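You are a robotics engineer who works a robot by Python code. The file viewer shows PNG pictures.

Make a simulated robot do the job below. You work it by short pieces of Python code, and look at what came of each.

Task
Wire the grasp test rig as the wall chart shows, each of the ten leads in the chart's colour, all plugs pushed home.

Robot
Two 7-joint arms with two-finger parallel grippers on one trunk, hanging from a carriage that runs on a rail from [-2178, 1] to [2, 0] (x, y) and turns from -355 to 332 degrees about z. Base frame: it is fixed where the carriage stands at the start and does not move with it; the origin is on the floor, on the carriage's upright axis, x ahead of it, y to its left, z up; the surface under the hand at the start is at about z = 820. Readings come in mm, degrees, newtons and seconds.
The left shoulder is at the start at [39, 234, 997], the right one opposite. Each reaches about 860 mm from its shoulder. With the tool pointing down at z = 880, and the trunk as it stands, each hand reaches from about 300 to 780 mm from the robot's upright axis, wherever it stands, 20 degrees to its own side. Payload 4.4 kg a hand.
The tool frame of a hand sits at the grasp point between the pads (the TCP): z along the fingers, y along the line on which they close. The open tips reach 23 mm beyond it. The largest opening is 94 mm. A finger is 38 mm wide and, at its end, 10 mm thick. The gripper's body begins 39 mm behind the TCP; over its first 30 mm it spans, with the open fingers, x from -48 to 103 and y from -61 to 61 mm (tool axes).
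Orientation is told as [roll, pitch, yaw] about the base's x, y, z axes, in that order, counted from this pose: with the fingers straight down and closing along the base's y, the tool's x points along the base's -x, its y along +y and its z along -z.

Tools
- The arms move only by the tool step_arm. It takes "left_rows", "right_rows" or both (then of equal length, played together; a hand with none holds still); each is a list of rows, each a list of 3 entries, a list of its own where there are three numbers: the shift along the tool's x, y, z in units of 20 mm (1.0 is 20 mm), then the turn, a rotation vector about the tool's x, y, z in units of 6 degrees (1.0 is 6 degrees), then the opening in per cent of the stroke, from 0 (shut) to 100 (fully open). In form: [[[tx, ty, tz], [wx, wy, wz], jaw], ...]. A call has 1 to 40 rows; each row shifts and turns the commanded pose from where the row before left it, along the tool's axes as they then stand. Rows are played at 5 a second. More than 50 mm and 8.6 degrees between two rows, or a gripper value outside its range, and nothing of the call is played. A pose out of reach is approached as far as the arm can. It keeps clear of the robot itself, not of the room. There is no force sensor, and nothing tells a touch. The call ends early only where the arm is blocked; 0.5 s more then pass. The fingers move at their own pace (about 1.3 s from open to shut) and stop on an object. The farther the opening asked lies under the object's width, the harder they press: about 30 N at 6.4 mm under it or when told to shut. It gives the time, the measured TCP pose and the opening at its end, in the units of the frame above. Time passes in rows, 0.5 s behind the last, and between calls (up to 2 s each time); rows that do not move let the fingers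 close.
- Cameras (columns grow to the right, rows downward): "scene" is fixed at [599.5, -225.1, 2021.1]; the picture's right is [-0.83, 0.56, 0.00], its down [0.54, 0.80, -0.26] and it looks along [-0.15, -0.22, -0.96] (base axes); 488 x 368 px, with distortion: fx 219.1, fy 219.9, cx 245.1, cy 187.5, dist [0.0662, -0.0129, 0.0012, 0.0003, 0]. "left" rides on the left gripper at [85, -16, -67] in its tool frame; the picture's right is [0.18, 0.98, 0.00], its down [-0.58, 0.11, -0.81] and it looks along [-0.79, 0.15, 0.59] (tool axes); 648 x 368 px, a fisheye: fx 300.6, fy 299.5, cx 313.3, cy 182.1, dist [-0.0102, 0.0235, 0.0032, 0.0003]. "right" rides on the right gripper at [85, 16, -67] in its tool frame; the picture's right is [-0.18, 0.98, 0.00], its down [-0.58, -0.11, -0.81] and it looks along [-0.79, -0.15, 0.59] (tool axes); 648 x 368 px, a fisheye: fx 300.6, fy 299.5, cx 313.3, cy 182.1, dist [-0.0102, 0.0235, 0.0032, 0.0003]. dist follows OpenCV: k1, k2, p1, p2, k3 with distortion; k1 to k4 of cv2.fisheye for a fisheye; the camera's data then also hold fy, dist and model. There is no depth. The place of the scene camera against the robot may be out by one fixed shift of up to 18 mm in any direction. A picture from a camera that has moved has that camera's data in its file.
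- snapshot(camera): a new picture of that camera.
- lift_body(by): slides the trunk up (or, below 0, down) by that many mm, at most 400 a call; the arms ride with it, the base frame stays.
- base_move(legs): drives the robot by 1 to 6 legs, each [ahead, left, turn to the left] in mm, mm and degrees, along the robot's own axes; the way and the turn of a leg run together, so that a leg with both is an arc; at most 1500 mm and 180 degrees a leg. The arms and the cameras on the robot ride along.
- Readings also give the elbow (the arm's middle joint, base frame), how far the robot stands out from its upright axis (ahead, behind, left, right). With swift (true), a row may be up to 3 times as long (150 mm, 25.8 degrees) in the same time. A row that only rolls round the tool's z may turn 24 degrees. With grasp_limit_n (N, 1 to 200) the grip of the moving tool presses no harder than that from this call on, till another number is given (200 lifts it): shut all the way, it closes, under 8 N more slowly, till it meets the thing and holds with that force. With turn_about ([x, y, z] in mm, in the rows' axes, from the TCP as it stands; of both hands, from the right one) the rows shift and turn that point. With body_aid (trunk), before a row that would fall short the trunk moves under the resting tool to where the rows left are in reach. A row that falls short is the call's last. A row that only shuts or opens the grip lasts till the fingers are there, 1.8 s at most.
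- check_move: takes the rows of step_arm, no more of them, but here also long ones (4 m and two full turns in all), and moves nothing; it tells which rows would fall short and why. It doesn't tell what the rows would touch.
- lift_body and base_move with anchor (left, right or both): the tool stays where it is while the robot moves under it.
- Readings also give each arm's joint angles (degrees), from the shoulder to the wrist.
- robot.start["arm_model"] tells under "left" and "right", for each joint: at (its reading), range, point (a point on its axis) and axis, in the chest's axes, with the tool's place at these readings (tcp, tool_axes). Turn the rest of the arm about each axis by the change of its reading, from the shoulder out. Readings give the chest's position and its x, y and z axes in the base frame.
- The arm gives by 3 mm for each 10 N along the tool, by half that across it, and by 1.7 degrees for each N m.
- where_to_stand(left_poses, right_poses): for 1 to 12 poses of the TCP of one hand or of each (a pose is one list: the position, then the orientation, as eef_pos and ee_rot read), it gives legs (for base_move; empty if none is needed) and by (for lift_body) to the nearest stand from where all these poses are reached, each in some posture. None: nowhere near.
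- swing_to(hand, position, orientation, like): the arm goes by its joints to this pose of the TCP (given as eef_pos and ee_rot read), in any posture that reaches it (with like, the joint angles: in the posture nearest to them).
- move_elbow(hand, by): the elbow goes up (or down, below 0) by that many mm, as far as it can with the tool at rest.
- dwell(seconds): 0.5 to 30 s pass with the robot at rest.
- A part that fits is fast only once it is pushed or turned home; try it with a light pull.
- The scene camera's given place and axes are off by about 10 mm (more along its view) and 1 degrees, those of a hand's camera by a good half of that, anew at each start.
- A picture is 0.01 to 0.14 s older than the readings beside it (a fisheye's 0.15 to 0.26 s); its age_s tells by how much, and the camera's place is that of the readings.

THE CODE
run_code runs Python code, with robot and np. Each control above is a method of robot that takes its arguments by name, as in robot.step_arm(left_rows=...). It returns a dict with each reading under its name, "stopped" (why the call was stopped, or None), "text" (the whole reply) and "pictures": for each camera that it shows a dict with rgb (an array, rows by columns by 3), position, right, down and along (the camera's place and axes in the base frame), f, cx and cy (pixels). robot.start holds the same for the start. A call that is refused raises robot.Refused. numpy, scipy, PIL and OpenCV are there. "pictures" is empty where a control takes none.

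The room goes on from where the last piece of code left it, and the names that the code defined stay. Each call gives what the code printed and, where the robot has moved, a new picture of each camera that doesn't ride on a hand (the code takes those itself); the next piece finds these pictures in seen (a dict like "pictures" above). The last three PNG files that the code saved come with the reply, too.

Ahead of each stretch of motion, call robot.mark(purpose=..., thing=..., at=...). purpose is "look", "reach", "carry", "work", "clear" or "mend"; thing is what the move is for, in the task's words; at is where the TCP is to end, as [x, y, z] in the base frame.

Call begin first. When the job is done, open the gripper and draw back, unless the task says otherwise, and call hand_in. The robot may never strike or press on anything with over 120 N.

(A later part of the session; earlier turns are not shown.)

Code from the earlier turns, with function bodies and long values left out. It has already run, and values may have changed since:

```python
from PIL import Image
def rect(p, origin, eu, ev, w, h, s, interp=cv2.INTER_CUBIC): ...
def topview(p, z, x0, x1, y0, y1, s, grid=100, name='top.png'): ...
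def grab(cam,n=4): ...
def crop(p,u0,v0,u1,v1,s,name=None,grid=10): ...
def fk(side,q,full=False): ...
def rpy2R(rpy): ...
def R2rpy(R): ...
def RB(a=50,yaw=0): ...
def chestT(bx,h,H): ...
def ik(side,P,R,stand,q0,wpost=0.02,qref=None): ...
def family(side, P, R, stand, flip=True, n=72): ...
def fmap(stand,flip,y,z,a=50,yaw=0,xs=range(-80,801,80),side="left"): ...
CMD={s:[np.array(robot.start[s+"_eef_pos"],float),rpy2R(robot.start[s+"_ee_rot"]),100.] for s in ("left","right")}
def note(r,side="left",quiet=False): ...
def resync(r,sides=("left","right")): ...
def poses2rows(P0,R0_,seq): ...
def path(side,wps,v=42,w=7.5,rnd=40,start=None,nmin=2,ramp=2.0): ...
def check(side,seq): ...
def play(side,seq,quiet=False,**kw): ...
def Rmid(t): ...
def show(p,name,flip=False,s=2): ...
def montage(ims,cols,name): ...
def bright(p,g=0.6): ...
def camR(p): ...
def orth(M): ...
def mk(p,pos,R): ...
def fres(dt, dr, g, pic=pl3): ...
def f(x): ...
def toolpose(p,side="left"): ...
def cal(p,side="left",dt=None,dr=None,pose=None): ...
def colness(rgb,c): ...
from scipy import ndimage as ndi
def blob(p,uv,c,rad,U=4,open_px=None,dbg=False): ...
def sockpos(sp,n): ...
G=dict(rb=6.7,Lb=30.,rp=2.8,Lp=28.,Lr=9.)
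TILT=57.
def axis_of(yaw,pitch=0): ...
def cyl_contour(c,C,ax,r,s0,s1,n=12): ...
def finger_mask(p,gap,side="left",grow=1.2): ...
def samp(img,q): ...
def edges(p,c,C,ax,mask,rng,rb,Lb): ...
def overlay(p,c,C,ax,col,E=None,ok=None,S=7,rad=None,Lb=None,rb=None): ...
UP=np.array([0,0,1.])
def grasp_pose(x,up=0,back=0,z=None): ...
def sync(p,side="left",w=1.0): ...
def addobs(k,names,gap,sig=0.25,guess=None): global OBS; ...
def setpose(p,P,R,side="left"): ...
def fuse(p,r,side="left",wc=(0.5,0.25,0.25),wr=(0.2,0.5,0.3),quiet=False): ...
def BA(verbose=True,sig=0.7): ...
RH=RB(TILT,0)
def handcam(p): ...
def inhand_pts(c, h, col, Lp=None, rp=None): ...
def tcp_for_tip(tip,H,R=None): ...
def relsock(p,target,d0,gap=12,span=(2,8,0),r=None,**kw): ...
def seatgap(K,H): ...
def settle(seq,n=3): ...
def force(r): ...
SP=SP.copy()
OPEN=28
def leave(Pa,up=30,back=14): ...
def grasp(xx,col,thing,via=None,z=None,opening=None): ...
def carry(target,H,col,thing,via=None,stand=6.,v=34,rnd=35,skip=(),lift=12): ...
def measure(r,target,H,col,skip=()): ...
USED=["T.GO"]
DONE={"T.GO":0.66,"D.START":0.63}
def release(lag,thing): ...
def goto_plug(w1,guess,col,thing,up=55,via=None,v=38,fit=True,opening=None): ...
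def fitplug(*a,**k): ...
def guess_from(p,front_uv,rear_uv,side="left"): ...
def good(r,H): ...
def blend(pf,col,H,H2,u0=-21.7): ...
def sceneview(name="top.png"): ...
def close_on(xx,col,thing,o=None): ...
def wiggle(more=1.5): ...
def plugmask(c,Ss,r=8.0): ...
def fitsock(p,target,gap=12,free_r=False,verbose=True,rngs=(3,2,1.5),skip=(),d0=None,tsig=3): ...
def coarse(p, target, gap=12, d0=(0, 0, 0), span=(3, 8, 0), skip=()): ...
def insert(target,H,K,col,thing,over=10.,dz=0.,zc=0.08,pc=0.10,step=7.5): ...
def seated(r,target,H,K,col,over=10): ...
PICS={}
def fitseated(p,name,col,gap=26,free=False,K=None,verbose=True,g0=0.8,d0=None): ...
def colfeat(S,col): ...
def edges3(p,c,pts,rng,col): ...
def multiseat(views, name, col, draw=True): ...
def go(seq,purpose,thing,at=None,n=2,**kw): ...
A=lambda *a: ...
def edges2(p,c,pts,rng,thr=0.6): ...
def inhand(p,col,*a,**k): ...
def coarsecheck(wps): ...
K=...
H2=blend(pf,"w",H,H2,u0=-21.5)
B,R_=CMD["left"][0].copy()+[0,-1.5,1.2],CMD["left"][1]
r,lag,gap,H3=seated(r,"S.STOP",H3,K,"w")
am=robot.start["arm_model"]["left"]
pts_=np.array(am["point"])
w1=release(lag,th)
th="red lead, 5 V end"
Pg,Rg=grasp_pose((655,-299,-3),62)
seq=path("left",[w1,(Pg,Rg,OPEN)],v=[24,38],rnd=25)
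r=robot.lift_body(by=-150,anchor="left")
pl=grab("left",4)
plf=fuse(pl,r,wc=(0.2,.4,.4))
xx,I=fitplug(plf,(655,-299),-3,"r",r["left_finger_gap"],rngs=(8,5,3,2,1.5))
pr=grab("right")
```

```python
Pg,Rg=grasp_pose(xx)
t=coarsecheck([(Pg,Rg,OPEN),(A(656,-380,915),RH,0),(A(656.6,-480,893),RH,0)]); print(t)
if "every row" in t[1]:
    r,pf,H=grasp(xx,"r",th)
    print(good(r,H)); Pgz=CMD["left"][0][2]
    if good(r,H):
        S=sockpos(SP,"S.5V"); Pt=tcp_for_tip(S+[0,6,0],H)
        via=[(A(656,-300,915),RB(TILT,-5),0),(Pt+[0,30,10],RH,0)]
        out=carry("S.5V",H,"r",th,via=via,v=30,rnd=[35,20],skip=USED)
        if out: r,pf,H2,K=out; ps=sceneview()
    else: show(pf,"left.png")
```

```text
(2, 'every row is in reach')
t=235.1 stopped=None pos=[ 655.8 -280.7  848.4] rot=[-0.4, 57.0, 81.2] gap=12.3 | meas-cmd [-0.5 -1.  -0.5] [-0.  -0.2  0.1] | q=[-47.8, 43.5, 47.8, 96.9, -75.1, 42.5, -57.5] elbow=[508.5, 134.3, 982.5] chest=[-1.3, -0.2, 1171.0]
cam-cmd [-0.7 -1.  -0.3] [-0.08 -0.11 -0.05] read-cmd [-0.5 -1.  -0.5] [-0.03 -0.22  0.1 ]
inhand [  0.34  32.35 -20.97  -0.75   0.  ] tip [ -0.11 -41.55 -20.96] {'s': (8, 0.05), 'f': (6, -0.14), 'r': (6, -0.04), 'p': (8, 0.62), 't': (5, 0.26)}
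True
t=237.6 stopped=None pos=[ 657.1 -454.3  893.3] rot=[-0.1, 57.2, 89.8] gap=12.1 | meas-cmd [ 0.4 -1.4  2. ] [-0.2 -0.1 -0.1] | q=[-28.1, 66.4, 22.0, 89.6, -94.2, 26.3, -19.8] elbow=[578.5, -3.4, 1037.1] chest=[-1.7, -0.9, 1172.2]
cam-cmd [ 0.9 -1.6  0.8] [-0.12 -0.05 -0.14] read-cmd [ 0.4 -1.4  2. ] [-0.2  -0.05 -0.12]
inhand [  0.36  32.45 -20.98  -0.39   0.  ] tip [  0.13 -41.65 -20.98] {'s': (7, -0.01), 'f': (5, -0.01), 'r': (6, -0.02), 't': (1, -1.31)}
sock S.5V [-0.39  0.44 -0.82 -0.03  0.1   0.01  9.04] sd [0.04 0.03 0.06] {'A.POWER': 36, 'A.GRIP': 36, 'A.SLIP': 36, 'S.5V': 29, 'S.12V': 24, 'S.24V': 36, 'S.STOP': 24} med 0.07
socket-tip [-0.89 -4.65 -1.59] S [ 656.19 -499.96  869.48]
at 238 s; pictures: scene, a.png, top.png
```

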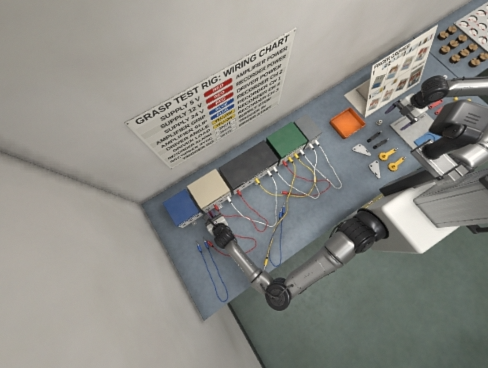

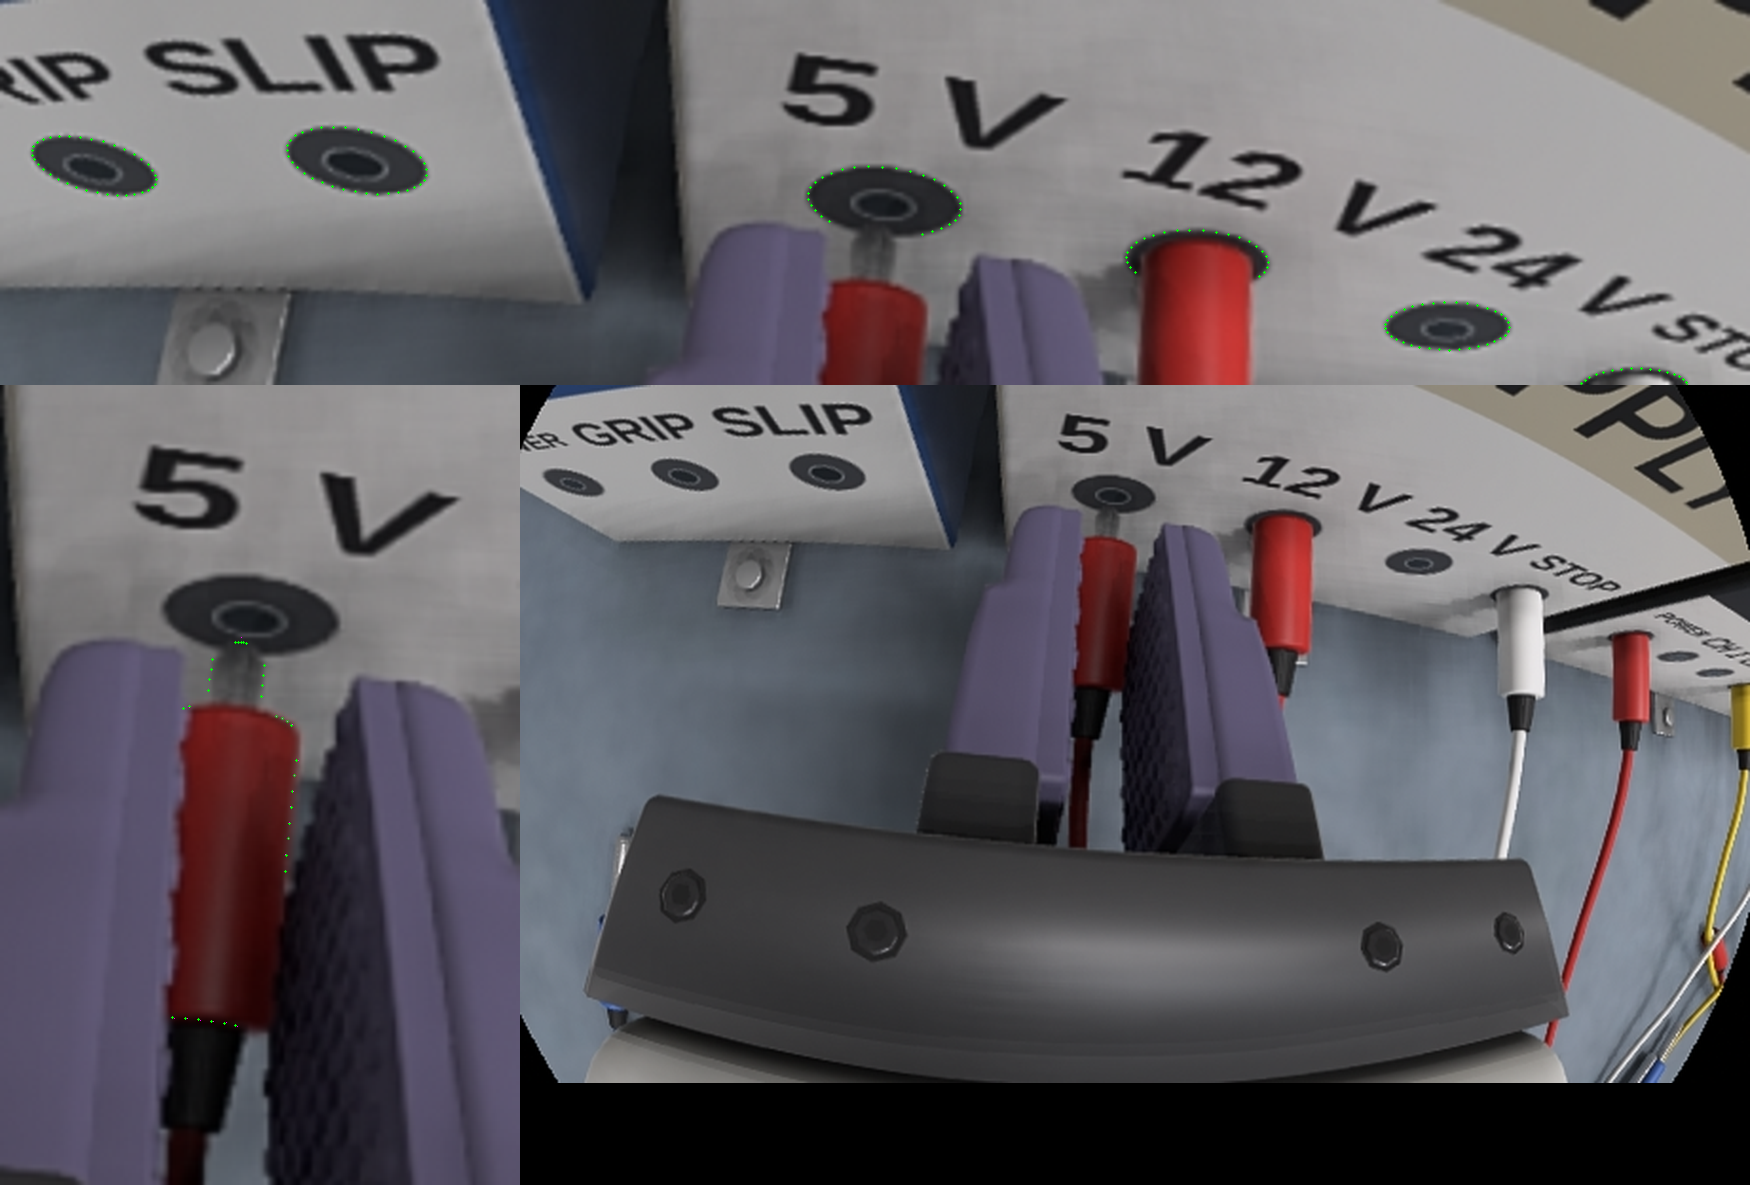

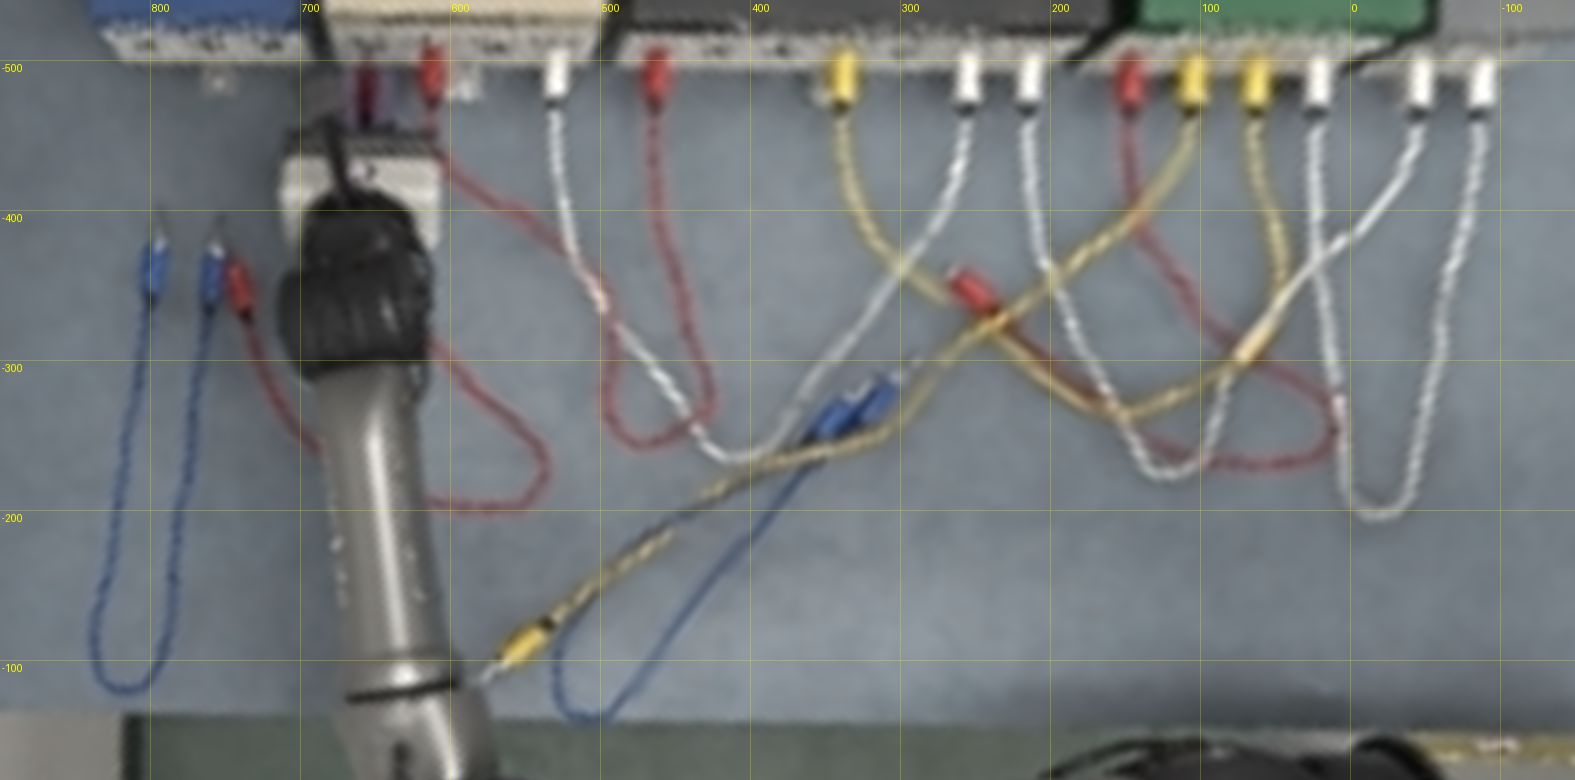

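```python
def insert(target,H,K,col,thing,over=10.,dz=0.,zc=0.08,pc=0.10,step=7.5):
    S=K["S"]+[0,0,dz]; Lp=G["Lr"] if col=="r" else G["Lp"]; P0=CMD["left"][0]
    at=lambda d: tcp_for_tip(S+[0,-d,0],H)
    d0=P0[1]-at(0)[1]; off=np.linalg.norm((P0-at(0))[[0,2]])
    seq=([(at(-d0+0.8),RH,0)] if off>1.2 else [])+[(at(min(-2.5,-d0+2.5)),RH,0),(at(1.0),RH,0)]
    end=Lp+over; n=int(np.ceil((end-1)/step))
    for d in np.linspace(1,end,n+1)[1:]:
        lag=np.interp(d,[1,6,Lp+4,end],[0,4,4,over]); seq.append((at(d)+UP*zc*lag,RB(TILT+lag*pc),0))
    t=check("left",seq)
    if "every row" not in t: print(t); return None
    robot.mark(purpose="work",thing=thing,at=[float(v) for v in at(Lp)])
    r=play("left",settle(seq,3))
    out=seated(r,target,H,K,col,over); print("hand z moved",round(float((CMD["left"][0]+out[1]-at(0))[2]),2))
    return out
H2=blend(pf,"r",H,H2,u0=-21.5)
r,lag,gap,H3=insert("S.5V",H2,K,"r",th,zc=0.13,step=5)
ps=sceneview()
```

```text
inhand [  0.39  32.48 -21.15  -0.51   0.  ] tip [  0.08 -41.68 -21.14] {'s': (8, 0.06), 'f': (5, -0.1), 'r': (6, -0.08)}
t=239.8 stopped=None pos=[ 657.4 -464.8  885.9] rot=[0.0, 56.4, 90.0] gap=12.0 | meas-cmd [ 1.3 12.7 -6. ] [ 1.6  0.  -0. ] | q=[-22.5, 67.8, 15.7, 87.2, -94.3, 25.7, -19.0] elbow=[585.2, -23.5, 1038.2] chest=[-1.7, 4.9, 1171.5]
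sock S.5V [ -0.6  -12.9    5.83  -0.02   0.07   0.05   9.04] sd [0.06 0.03 0.06] {'A.GRIP': 36, 'A.SLIP': 36, 'S.5V': 17, 'S.12V': 24, 'S.24V': 36, 'S.STOP': 24} med 0.07
inhand [ -0.3   30.52 -17.19   1.19]
trunk [0.212 0.011 0.023] hand minus command [ 0.22 13.35 -6.65] FACE minus socket [ 0.3   5.5  -1.73]
hand z moved -5.35
at 240 s; pictures: scene, a.png, top.png
```

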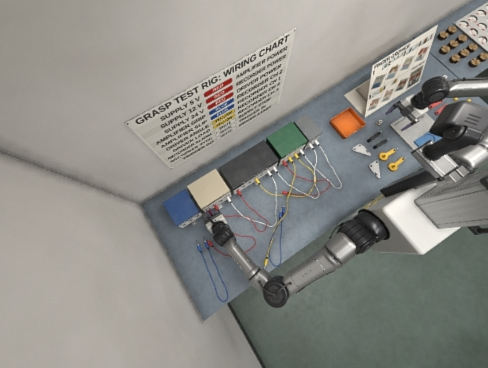

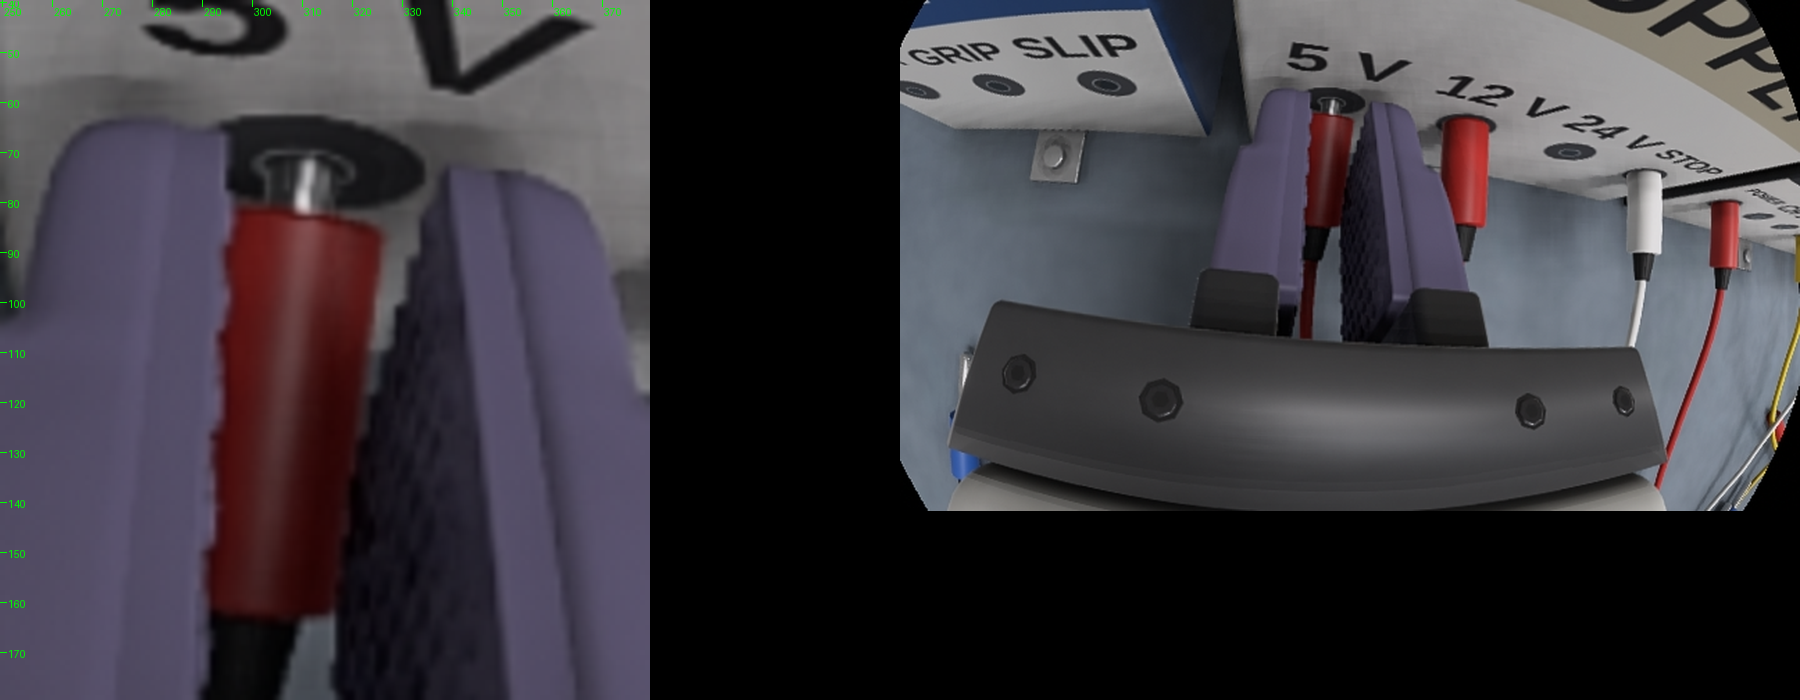

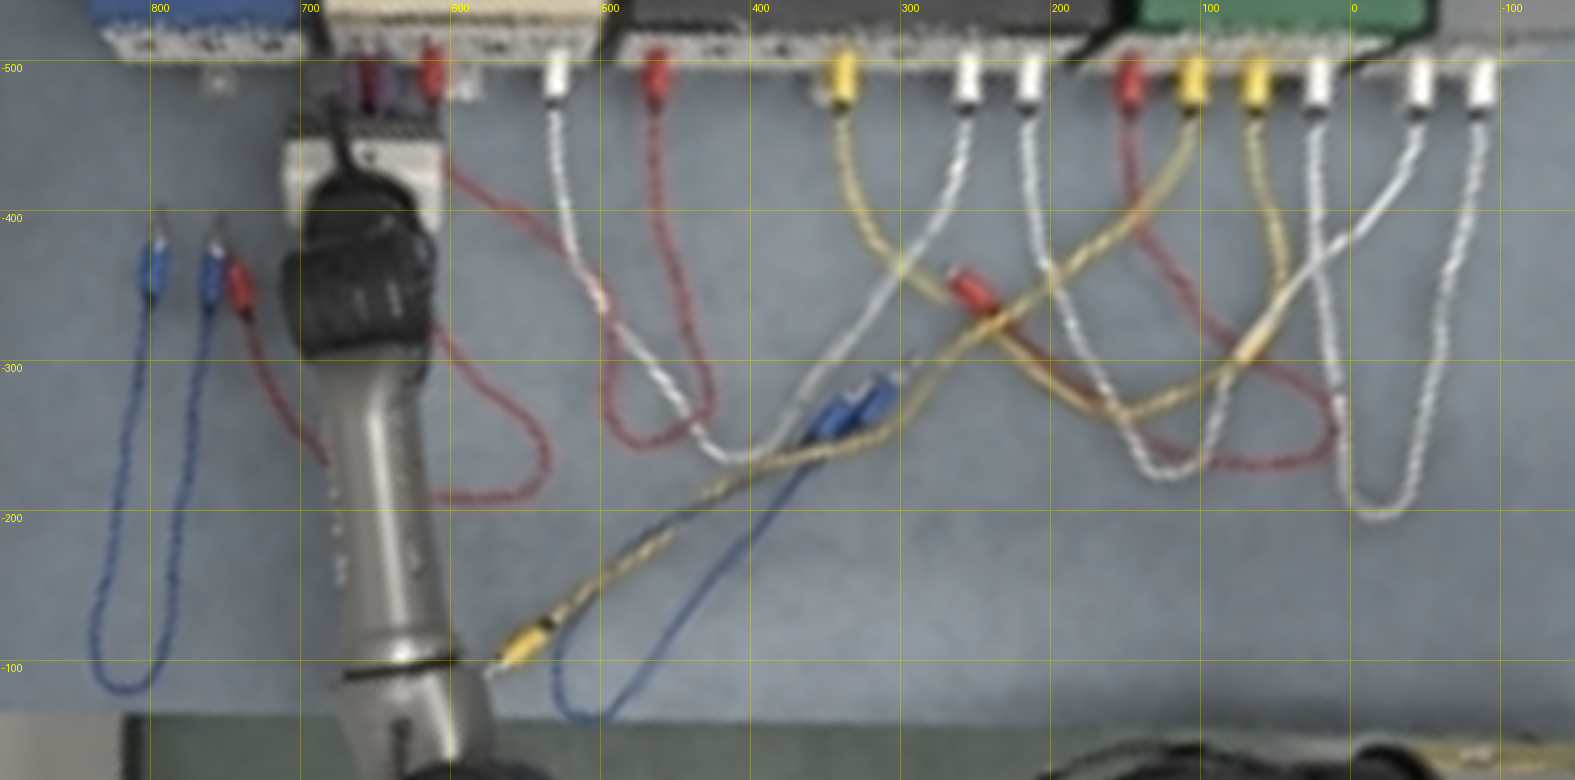

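```python
at0=tcp_for_tip(K["S"],H2); act=CMD["left"][0]+lag; print(at0,act)
Pn=np.array([at0[0],act[1]-2.5,at0[2]+1.6])
robot.mark(purpose="mend",thing=th,at=[float(v) for v in Pn])
r=play("left",settle([((CMD["left"][0]+Pn)/2,RB(TILT+.5),0),(Pn,RH,0)],3))
r,lag,gap,H3=seated(r,"S.5V",H2,K,"r")
print((CMD["left"][0]+lag-at0).round(2))
Hp=inhand(PICS["S.5V"],"r",h0=(0,31.5,-21.15,0,0),usig=0.3,psig=8)
```

```text
[ 656.11639675 -458.27719512  890.62735643] [ 656.33467755 -464.13136815  885.27638846]
t=240.9 stopped=None pos=[ 656.3 -464.4  889.2] rot=[-0.1, 56.4, 90.0] gap=12.0 | meas-cmd [ 0.2  2.2 -3. ] [ 0.6 -0.1  0.1] | q=[-24.4, 67.8, 17.4, 88.1, -95.0, 25.8, -18.0] elbow=[585.0, -16.1, 1038.7] chest=[-0.8, -0.1, 1172.8]
sock S.5V [-0.36 -2.32  3.12 -0.05  0.08  0.01  9.04] sd [0.06 0.03 0.06] {'A.GRIP': 36, 'A.SLIP': 36, 'S.5V': 15, 'S.12V': 24, 'S.24V': 36, 'S.STOP': 24} med 0.08
inhand [ -0.14  30.87 -18.37   0.86]
trunk [ 0.052  0.003 -0.006] hand minus command [-0.02  2.76 -3.93] FACE minus socket [0.19 5.42 0.12]
[-0.02 -5.59 -2.33]
inhand [ -0.4   31.54 -21.11   0.88   2.85] tip [  0.12 -40.7  -19.43] {'s': (7, 0.11), 'f': (3, -0.61), 'r': (6, -0.02), 'p': (5, 0.14), 't': (5, 0.46)}
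at 241 s; pictures: scene, a.png
```

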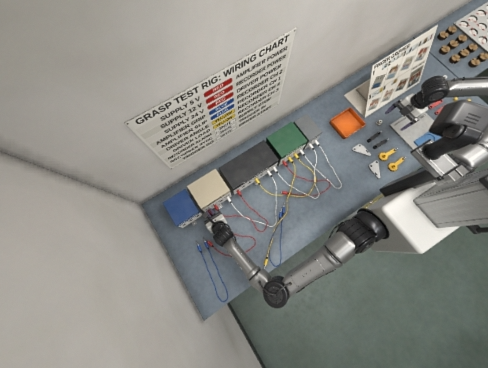

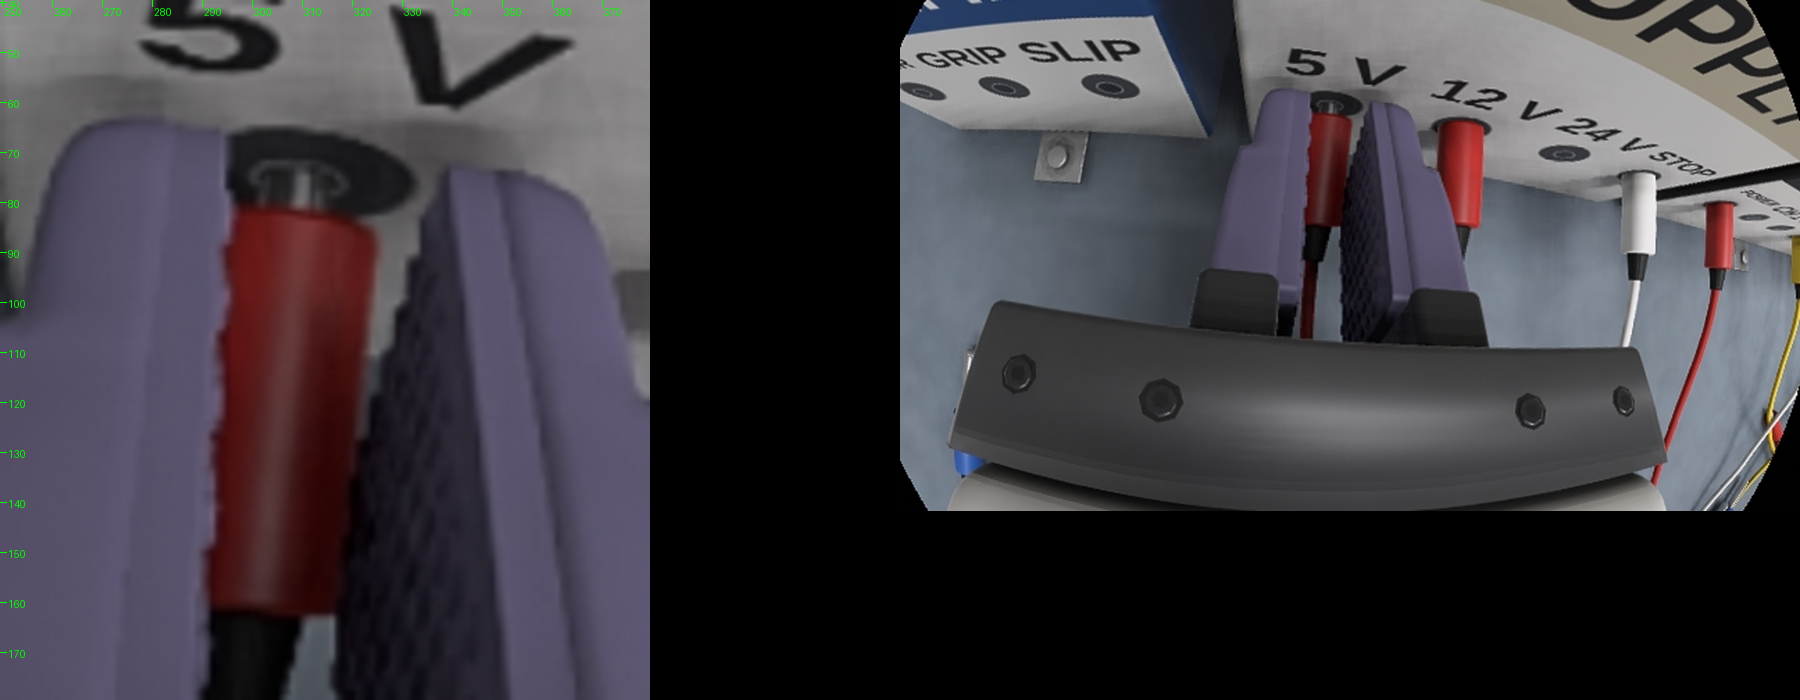

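```python
Pn=CMD["left"][0]+[0,-1.0,3.2]
r=play("left",settle([(Pn,RH,0)],3))
r,lag,gap,H3=seated(r,"S.5V",H3,K,"r")
print((CMD["left"][0]+lag-at0).round(2))
```

```text
t=241.8 stopped=None pos=[ 656.3 -463.8  891.1] rot=[0.1, 56.2, 90.1] gap=12.4 | meas-cmd [ 0.2  3.8 -4.3] [0.8 0.1 0. ] | q=[-24.5, 68.1, 17.7, 88.1, -95.0, 26.2, -17.6] elbow=[584.8, -16.7, 1045.4] chest=[-1.0, 0.2, 1172.7]
sock S.5V [-0.4  -3.35  4.06 -0.04  0.05 -0.02  9.04] sd [0.06 0.03 0.06] {'A.GRIP': 36, 'A.SLIP': 36, 'S.5V': 14, 'S.12V': 24, 'S.24V': 35, 'S.STOP': 23} med 0.07
inhand [  0.44  30.22 -20.36  -0.54]
trunk [0.069 0.017 0.006] hand minus command [ 0.01  3.79 -4.88] FACE minus socket [0.17 6.21 0.26]
[ 0.01 -5.56 -0.08]
at 242 s; pictures: scene, a.png
```

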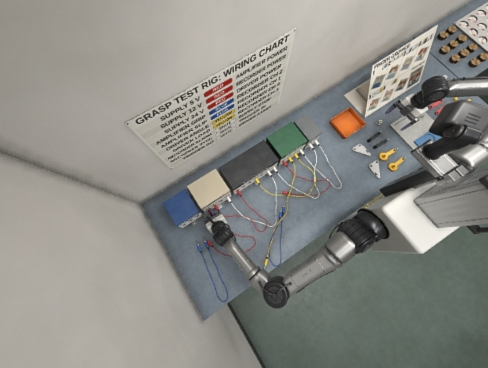

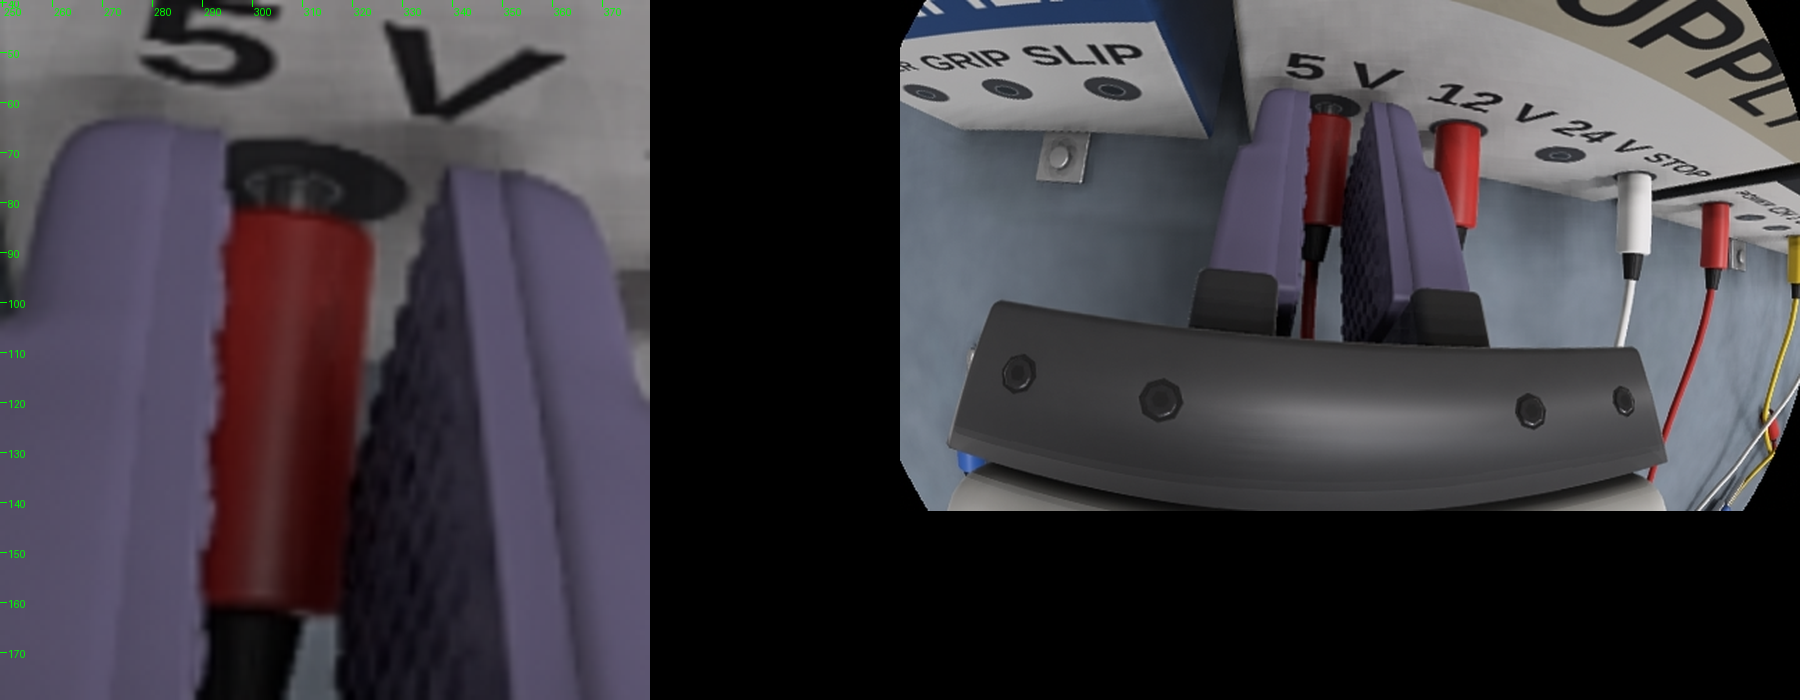

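```python
ya=(CMD["left"][0]+lag)[1]
seq=[(A(at0[0],ya-5,at0[2]+2.6),RB(TILT+.5),0),(A(at0[0],ya-8.5,at0[2]+2.4),RB(TILT+.7),0),(A(at0[0],ya-12,at0[2]+2.4),RB(TILT+.8),0)]
robot.mark(purpose="work",thing=th,at=[float(v) for v in at0+[0,-11.4,0]])
r=play("left",settle(seq,3))
r,lag,gap,H3=seated(r,"S.5V",H3,K,"r")
print((CMD["left"][0]+lag-at0).round(2))
```

```text
t=243.1 stopped=None pos=[ 657.  -467.4  891.3] rot=[0.1, 56.9, 90.1] gap=12.4 | meas-cmd [ 0.9  8.4 -1.7] [0.9 0.1 0. ] | q=[-22.5, 68.1, 16.0, 87.4, -94.5, 25.6, -18.4] elbow=[582.6, -22.9, 1039.5] chest=[-0.4, 2.6, 1172.8]
sock S.5V [-0.57 -7.74  2.13 -0.01  0.06 -0.    9.03] sd [0.07 0.03 0.06] {'A.GRIP': 36, 'A.SLIP': 36, 'S.5V': 11, 'S.12V': 19, 'S.24V': 36, 'S.STOP': 23} med 0.08
inhand [  0.03  29.46 -20.5    0.22]
trunk [0.132 0.005 0.011] hand minus command [ 0.18  8.19 -2.94] FACE minus socket [0.21 2.9  0.02]
[ 0.18 -9.38 -0.54]
at 243 s; pictures: scene, a.png
```

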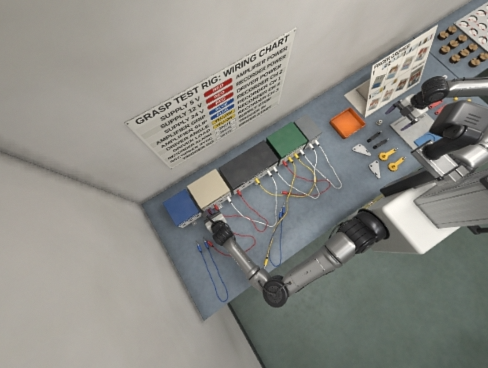

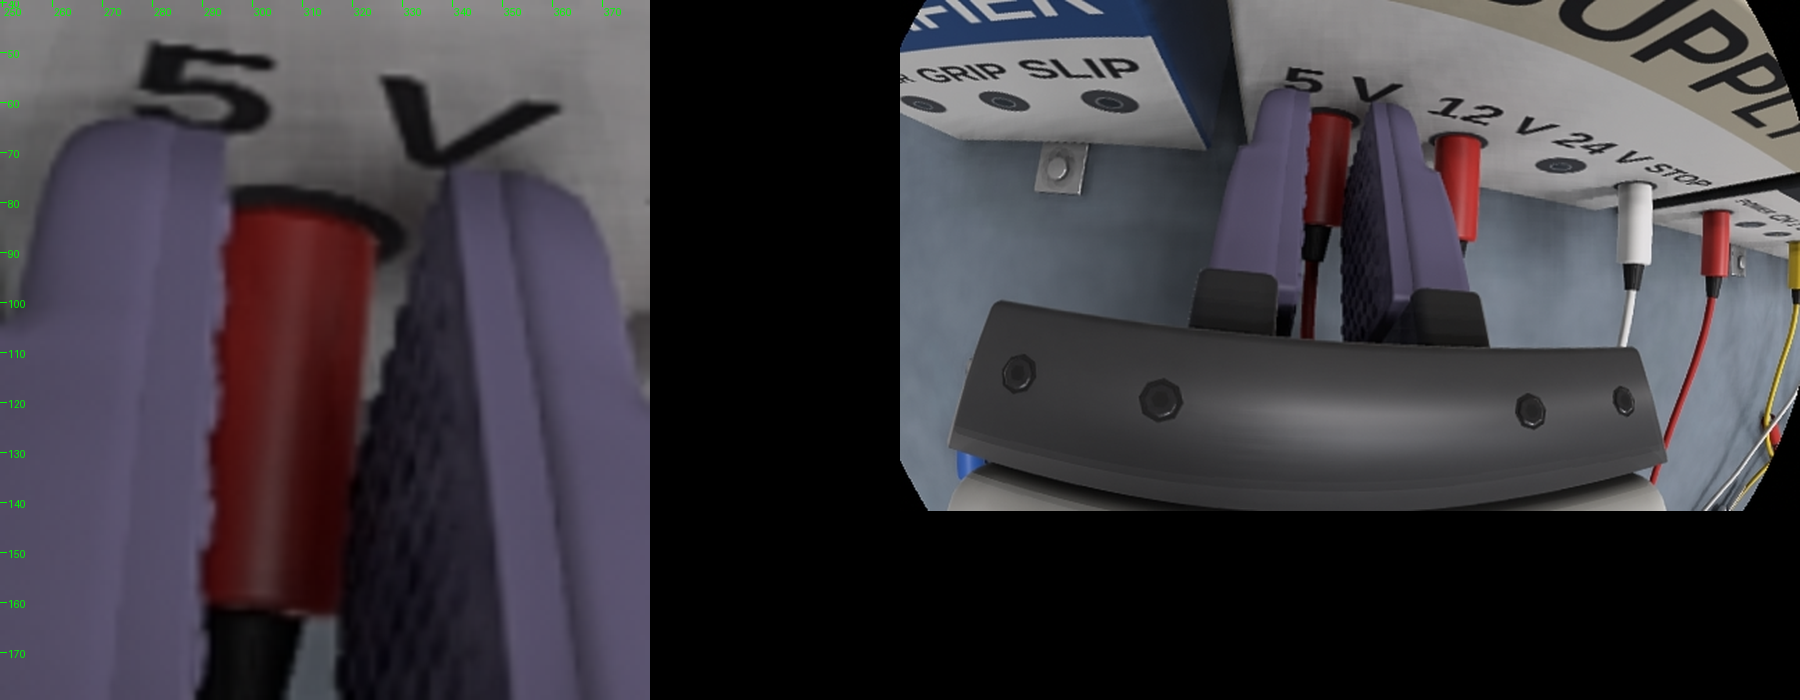

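```python
def margin(p,col):
    # dark band between the panel and the plug's front edge, in px, over the plug's crest
    out=[]
    for u in (302,304,306,308,310):
        v=np.arange(60,100,.1); S_=samp(p["rgb"],np.c_[np.full_like(v,u),v][None])[0]; Y=S_.mean(1); F_=colfeat(S_,col) if col!="w" else Y
        g=np.gradient(ndi.gaussian_filter1d(F_,5)); m=(v>72)&(v<92); i=np.where(m)[0][g[m].argmax()]
        gy=-np.gradient(ndi.gaussian_filter1d(Y,5)); m2=(v<v[i]-.8)&(v>v[i]-14); j=np.where(m2)[0]
        j=j[gy[j]>0.55*gy[j].max()]; jj=j[np.r_[0,np.where(np.diff(j)>1)[0]+1][-1]:]; j=jj[gy[jj].argmax()]
        out.append((v[i],v[i]-v[j]))
    return np.median(out,0).round(1)
for k_,c_ in (("R.SYNC","w"),("D.ANGLE","y"),("R.POWER","r"),("S.12V","r"),("R.ALARM","w"),("S.STOP","w"),("S.5V","r")): print(k_,margin(PICS[k_],c_))
def seated(r,target,H,K,col,over=10):
    p=grab("left",5); d=K["S"]-sockpos(SP,target); PICS[target]=p
    lag=np.array(r["left_eef_pos"])-CMD["left"][0]
    K2=relsock(p,target,d+[0,-lag[1],-lag[2]*.7],span=(2.25,4,0),r=r,skip=USED); lag=K["S"]-K2["S"]
    mg=margin(p,col); f0=31.4+(81.7-mg[0])*.36
    H2=inhand(p,col,h0=(0,f0,-20.5,0,0),pin=False,rngs=(2,1.5,1.5),verbose=False); print("inhand",H2["h"][:4].round(2),"front edge, ring margin px",mg)
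    print("trunk",force(r),"hand minus command",lag.round(2),"FACE minus socket",seatgap(K2,H2))
    montage([crop(p,250,40,380,180,5),Image.fromarray(p["rgb"]).resize((900,511),Image.LANCZOS)],2,"a.png")
    return r,lag,seatgap(K2,H2),H2
B=CMD["left"][0].copy()
r=play("left",settle([(B+[0,-1.8,0.8],RB(TILT+.9),0),(B+[0,-3.3,1.0],RB(TILT+1),0)],3))
r,lag,gap,H3=seated(r,"S.5V",H3,K,"r")
print((CMD["left"][0]+lag-at0).round(2))
```

```text
R.SYNC [80.2  2.6]
D.ANGLE [83.8  2.4]
R.POWER [77.1  3.1]
S.12V [81.7  3. ]
R.ALARM [82.5  2.5]
S.STOP [83.6  2.3]
S.5V [81.2  4.6]
t=244.2 stopped=None pos=[ 657.2 -467.5  891.3] rot=[0.3, 56.8, 90.3] gap=12.4 | meas-cmd [ 1.1 11.6 -2.7] [1.2 0.2 0. ] | q=[-22.0, 68.1, 15.5, 87.1, -94.1, 25.7, -18.7] elbow=[583.3, -24.1, 1039.9] chest=[-0.1, 3.7, 1173.1]
sock S.5V [ -0.67 -10.91   3.13  -0.03   0.13   0.1    9.03] sd [0.08 0.03 0.06] {'A.GRIP': 36, 'A.SLIP': 36, 'S.5V': 10, 'S.12V': 19, 'S.24V': 36, 'S.STOP': 24} med 0.08
inhand [  0.28  31.26 -19.68  -0.09] front edge, ring margin px [81.2  3.9]
trunk [ 0.195 -0.001  0.017] hand minus command [ 0.29 11.35 -3.95] FACE minus socket [0.39 0.98 0.8 ]
[ 0.29 -9.51 -0.55]
at 244 s; pictures: scene, a.png
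```

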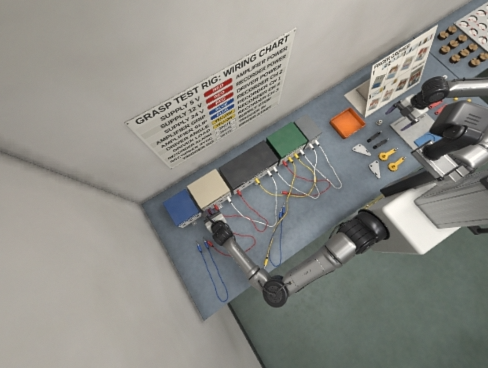

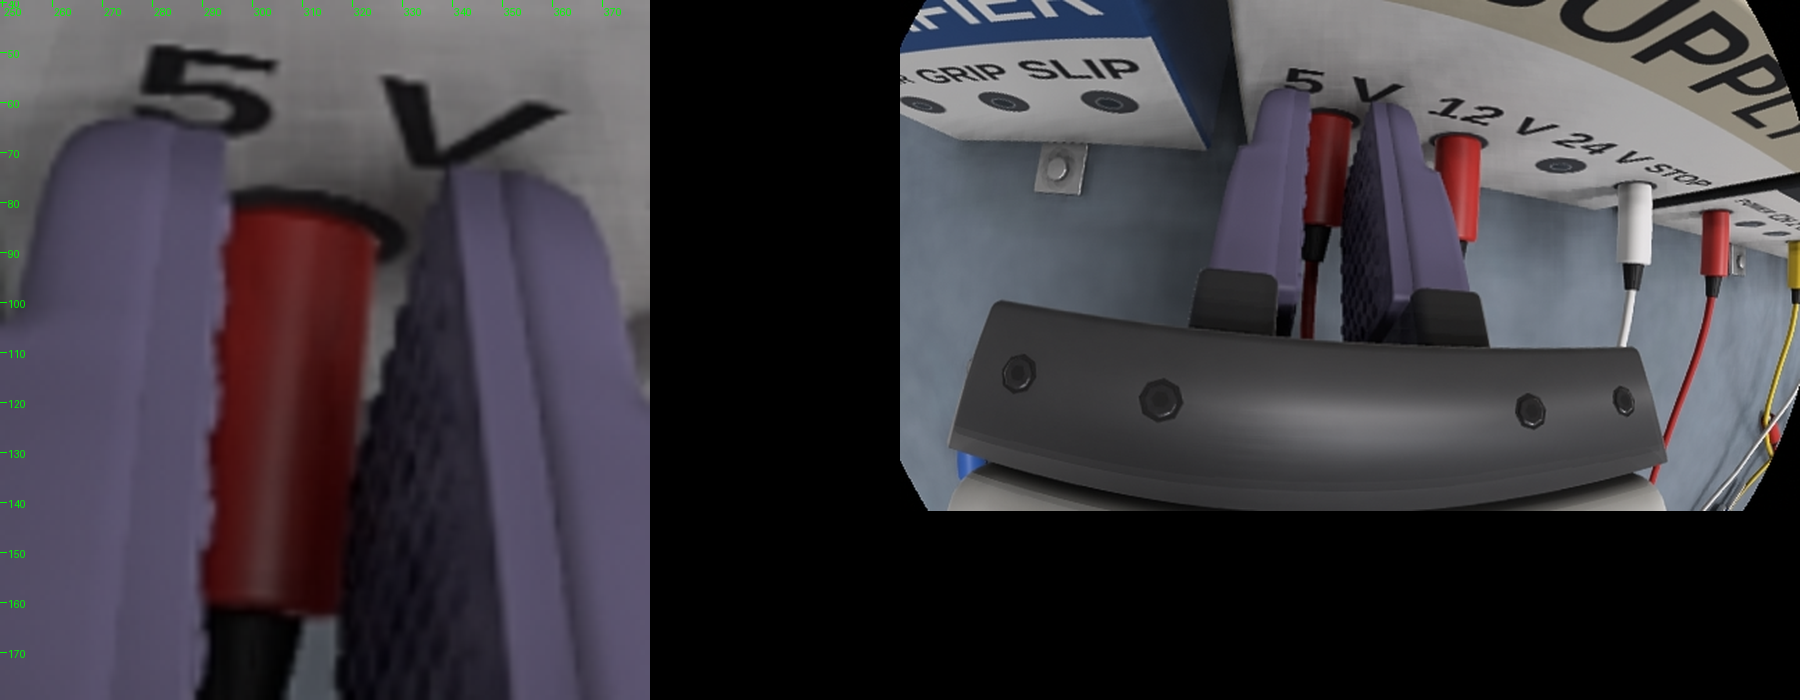

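```python
USED.append("S.5V"); DONE["S.5V"]=gap[1]
w1=release(lag,th); th="red lead, amplifier POWER end"
out=goto_plug(w1,(745,-351,14),"r",th,up=60)
if out: r,plf,xx,pr=out; topview(cal(plf),827,680,840,-430,-300,7,grid=10,name="right.png")
```

```text
t=247.5 stopped=None pos=[ 739.9 -332.9  907.8] rot=[0.2, 56.8, 104.1] gap=26.7 | meas-cmd [-0.8  1.  -1.1] [ 0.2  0.2 -0.1] | q=[-45.0, 53.8, 48.9, 92.1, -99.3, 33.5, -18.4] elbow=[549.3, 85.3, 1014.2] chest=[-1.0, -0.5, 1172.5]
cam-cmd [ 0.4 -0.1 -0.6] [ 0.17  0.21 -0.12] read-cmd [-0.8  1.  -1.1] [ 0.17  0.15 -0.07]
plug r [ 745.57 -349.16   14.87    6.97   29.59] n [24, 6, 6] med res px 0.13
at 248 s; pictures: scene, left.png, a.png, right.png
```

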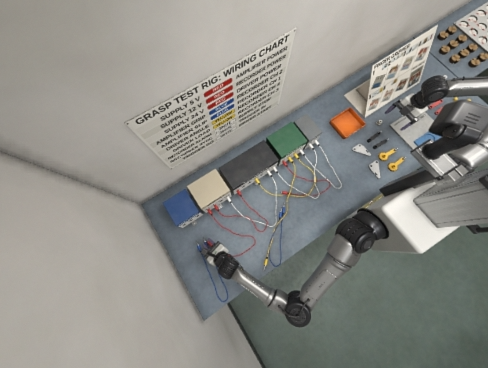

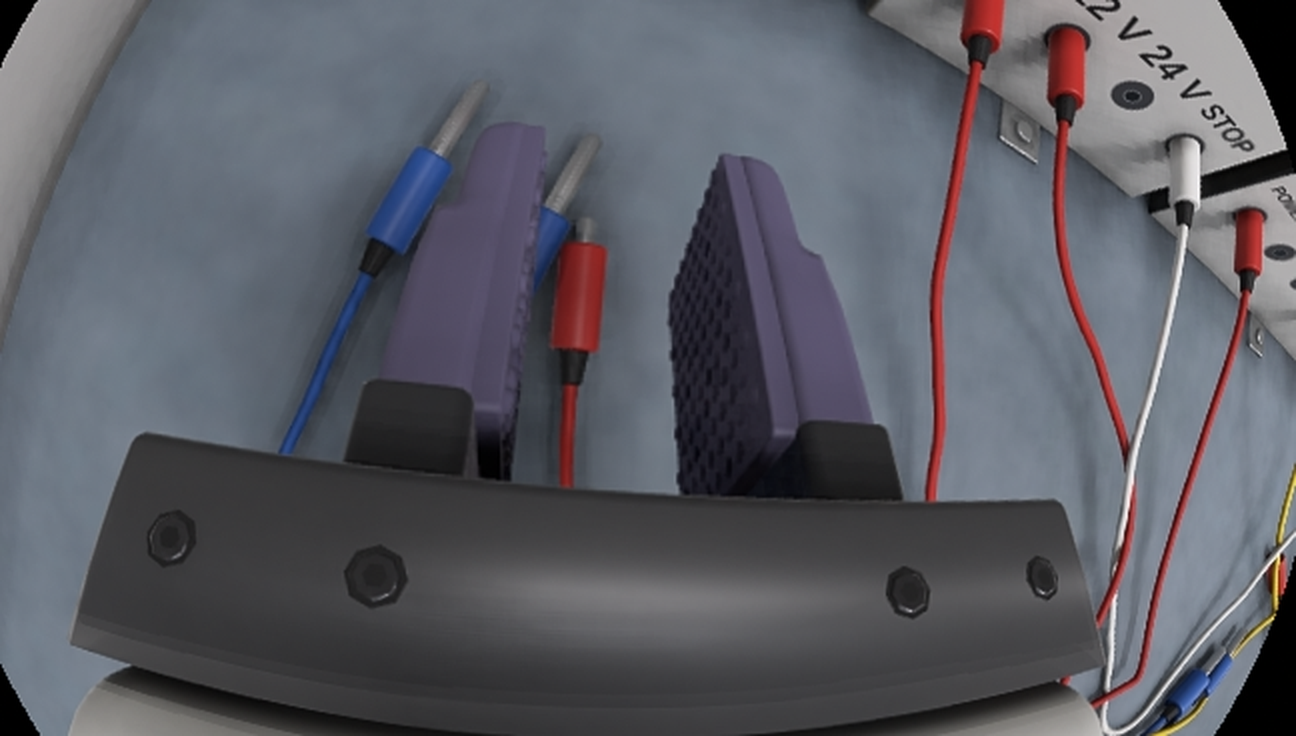

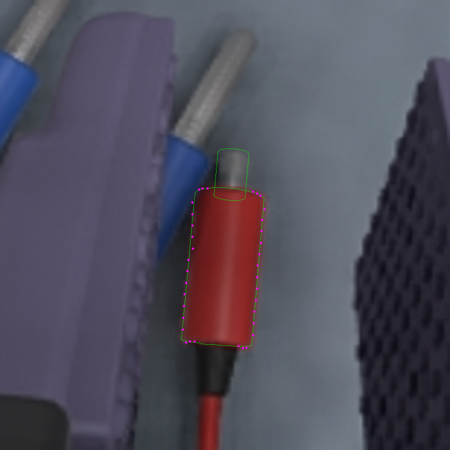

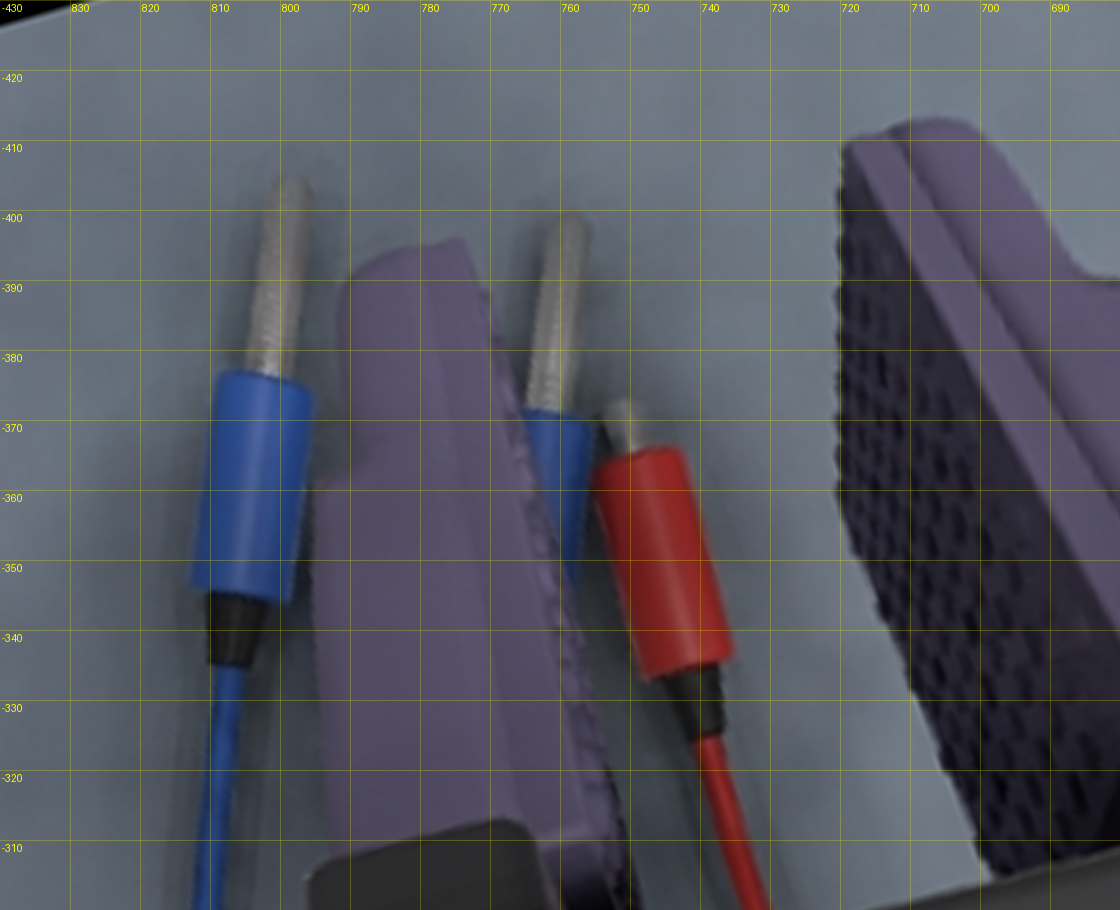

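```python
Pg,Rg=grasp_pose(xx); f_=axis_of(xx[2]); l_=np.array([np.cos(np.radians(xx[2])),np.sin(np.radians(xx[2])),0])
r,pf,H=grasp(xx,"r",th,via=[(Pg-f_*14-l_*1+UP*22,Rg,22),(Pg-f_*14-l_*1+UP*2,Rg,22),(Pg-f_*4-l_*.8+UP*.5,Rg,22)],opening=22)
print(good(r,H)); show(pf,"left.png"); print(CMD["left"][0])
if good(r,H):
    S=sockpos(SP,"A.POWER"); Pt=tcp_for_tip(S+[0,6,0],H)
    via=[(A(742,-350,905),RB(TILT,13),0),(A(775,-412,905),RB(TILT,5),0),(Pt+[0,16,4],RH,0)]
    out=carry("A.POWER",H,"r",th,via=via,v=28,rnd=[25,25,10],skip=USED)
    if out: r,pf,H2,K=out; ps=sceneview()
```

```text
t=249.8 stopped=None pos=[ 741.1 -332.1  849.1] rot=[-0.5, 57.1, 104.6] gap=12.0 | meas-cmd [0.  0.  0.2] [-0.  -0.3  0.1] | q=[-39.6, 51.5, 40.4, 87.0, -98.4, 27.8, -24.2] elbow=[540.3, 76.2, 989.2] chest=[-1.0, -0.5, 1172.4]
cam-cmd [-0.7 -0.6  0.4] [-0.06 -0.25  0.19] read-cmd [0.  0.  0.2] [-0.03 -0.29  0.15]
inhand [  0.6   31.75 -20.5   -0.8    0.  ] tip [  0.12 -40.94 -20.49] {'s': (8, 0.06), 'f': (5, -0.11), 'r': (6, -0.05), 'p': (8, -0.38), 't': (5, 0.42)}
True
[ 740.89926779 -332.28026171  849.04557527]
t=252.1 stopped=None pos=[ 801.8 -452.9  889.2] rot=[0.0, 57.2, 90.1] gap=12.0 | meas-cmd [ 0.4  0.6 -1.6] [-0.2 -0.   0.1] | q=[4.8, 63.6, 13.3, 49.9, -74.2, 47.6, -61.2] elbow=[570.4, -91.7, 1018.3] chest=[-1.0, -0.4, 1172.5]
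cam-cmd [-1.1  0.5 -0.5] [-0.08  0.04  0.25] read-cmd [ 0.4  0.6 -1.6] [-0.2 -0.   0.1]
inhand [  0.13  31.87 -20.91  -0.08   0.  ] tip [  0.08 -41.07 -20.91] {'s': (7, 0.01), 'f': (5, -0.05), 'r': (4, 0.01), 't': (5, 0.36)}
sock A.POWER [-0.84  0.45  0.49 -0.02  0.08  0.02  9.04] sd [0.06 0.1  0.19] {'A.POWER': 29, 'A.GRIP': 36, 'A.SLIP': 36, 'S.5V': 24} med 0.07
socket-tip [-0.72 -5.66  1.37] S [ 800.73 -499.95  870.79]
at 252 s; pictures: scene, left.png, a.png, top.png
```

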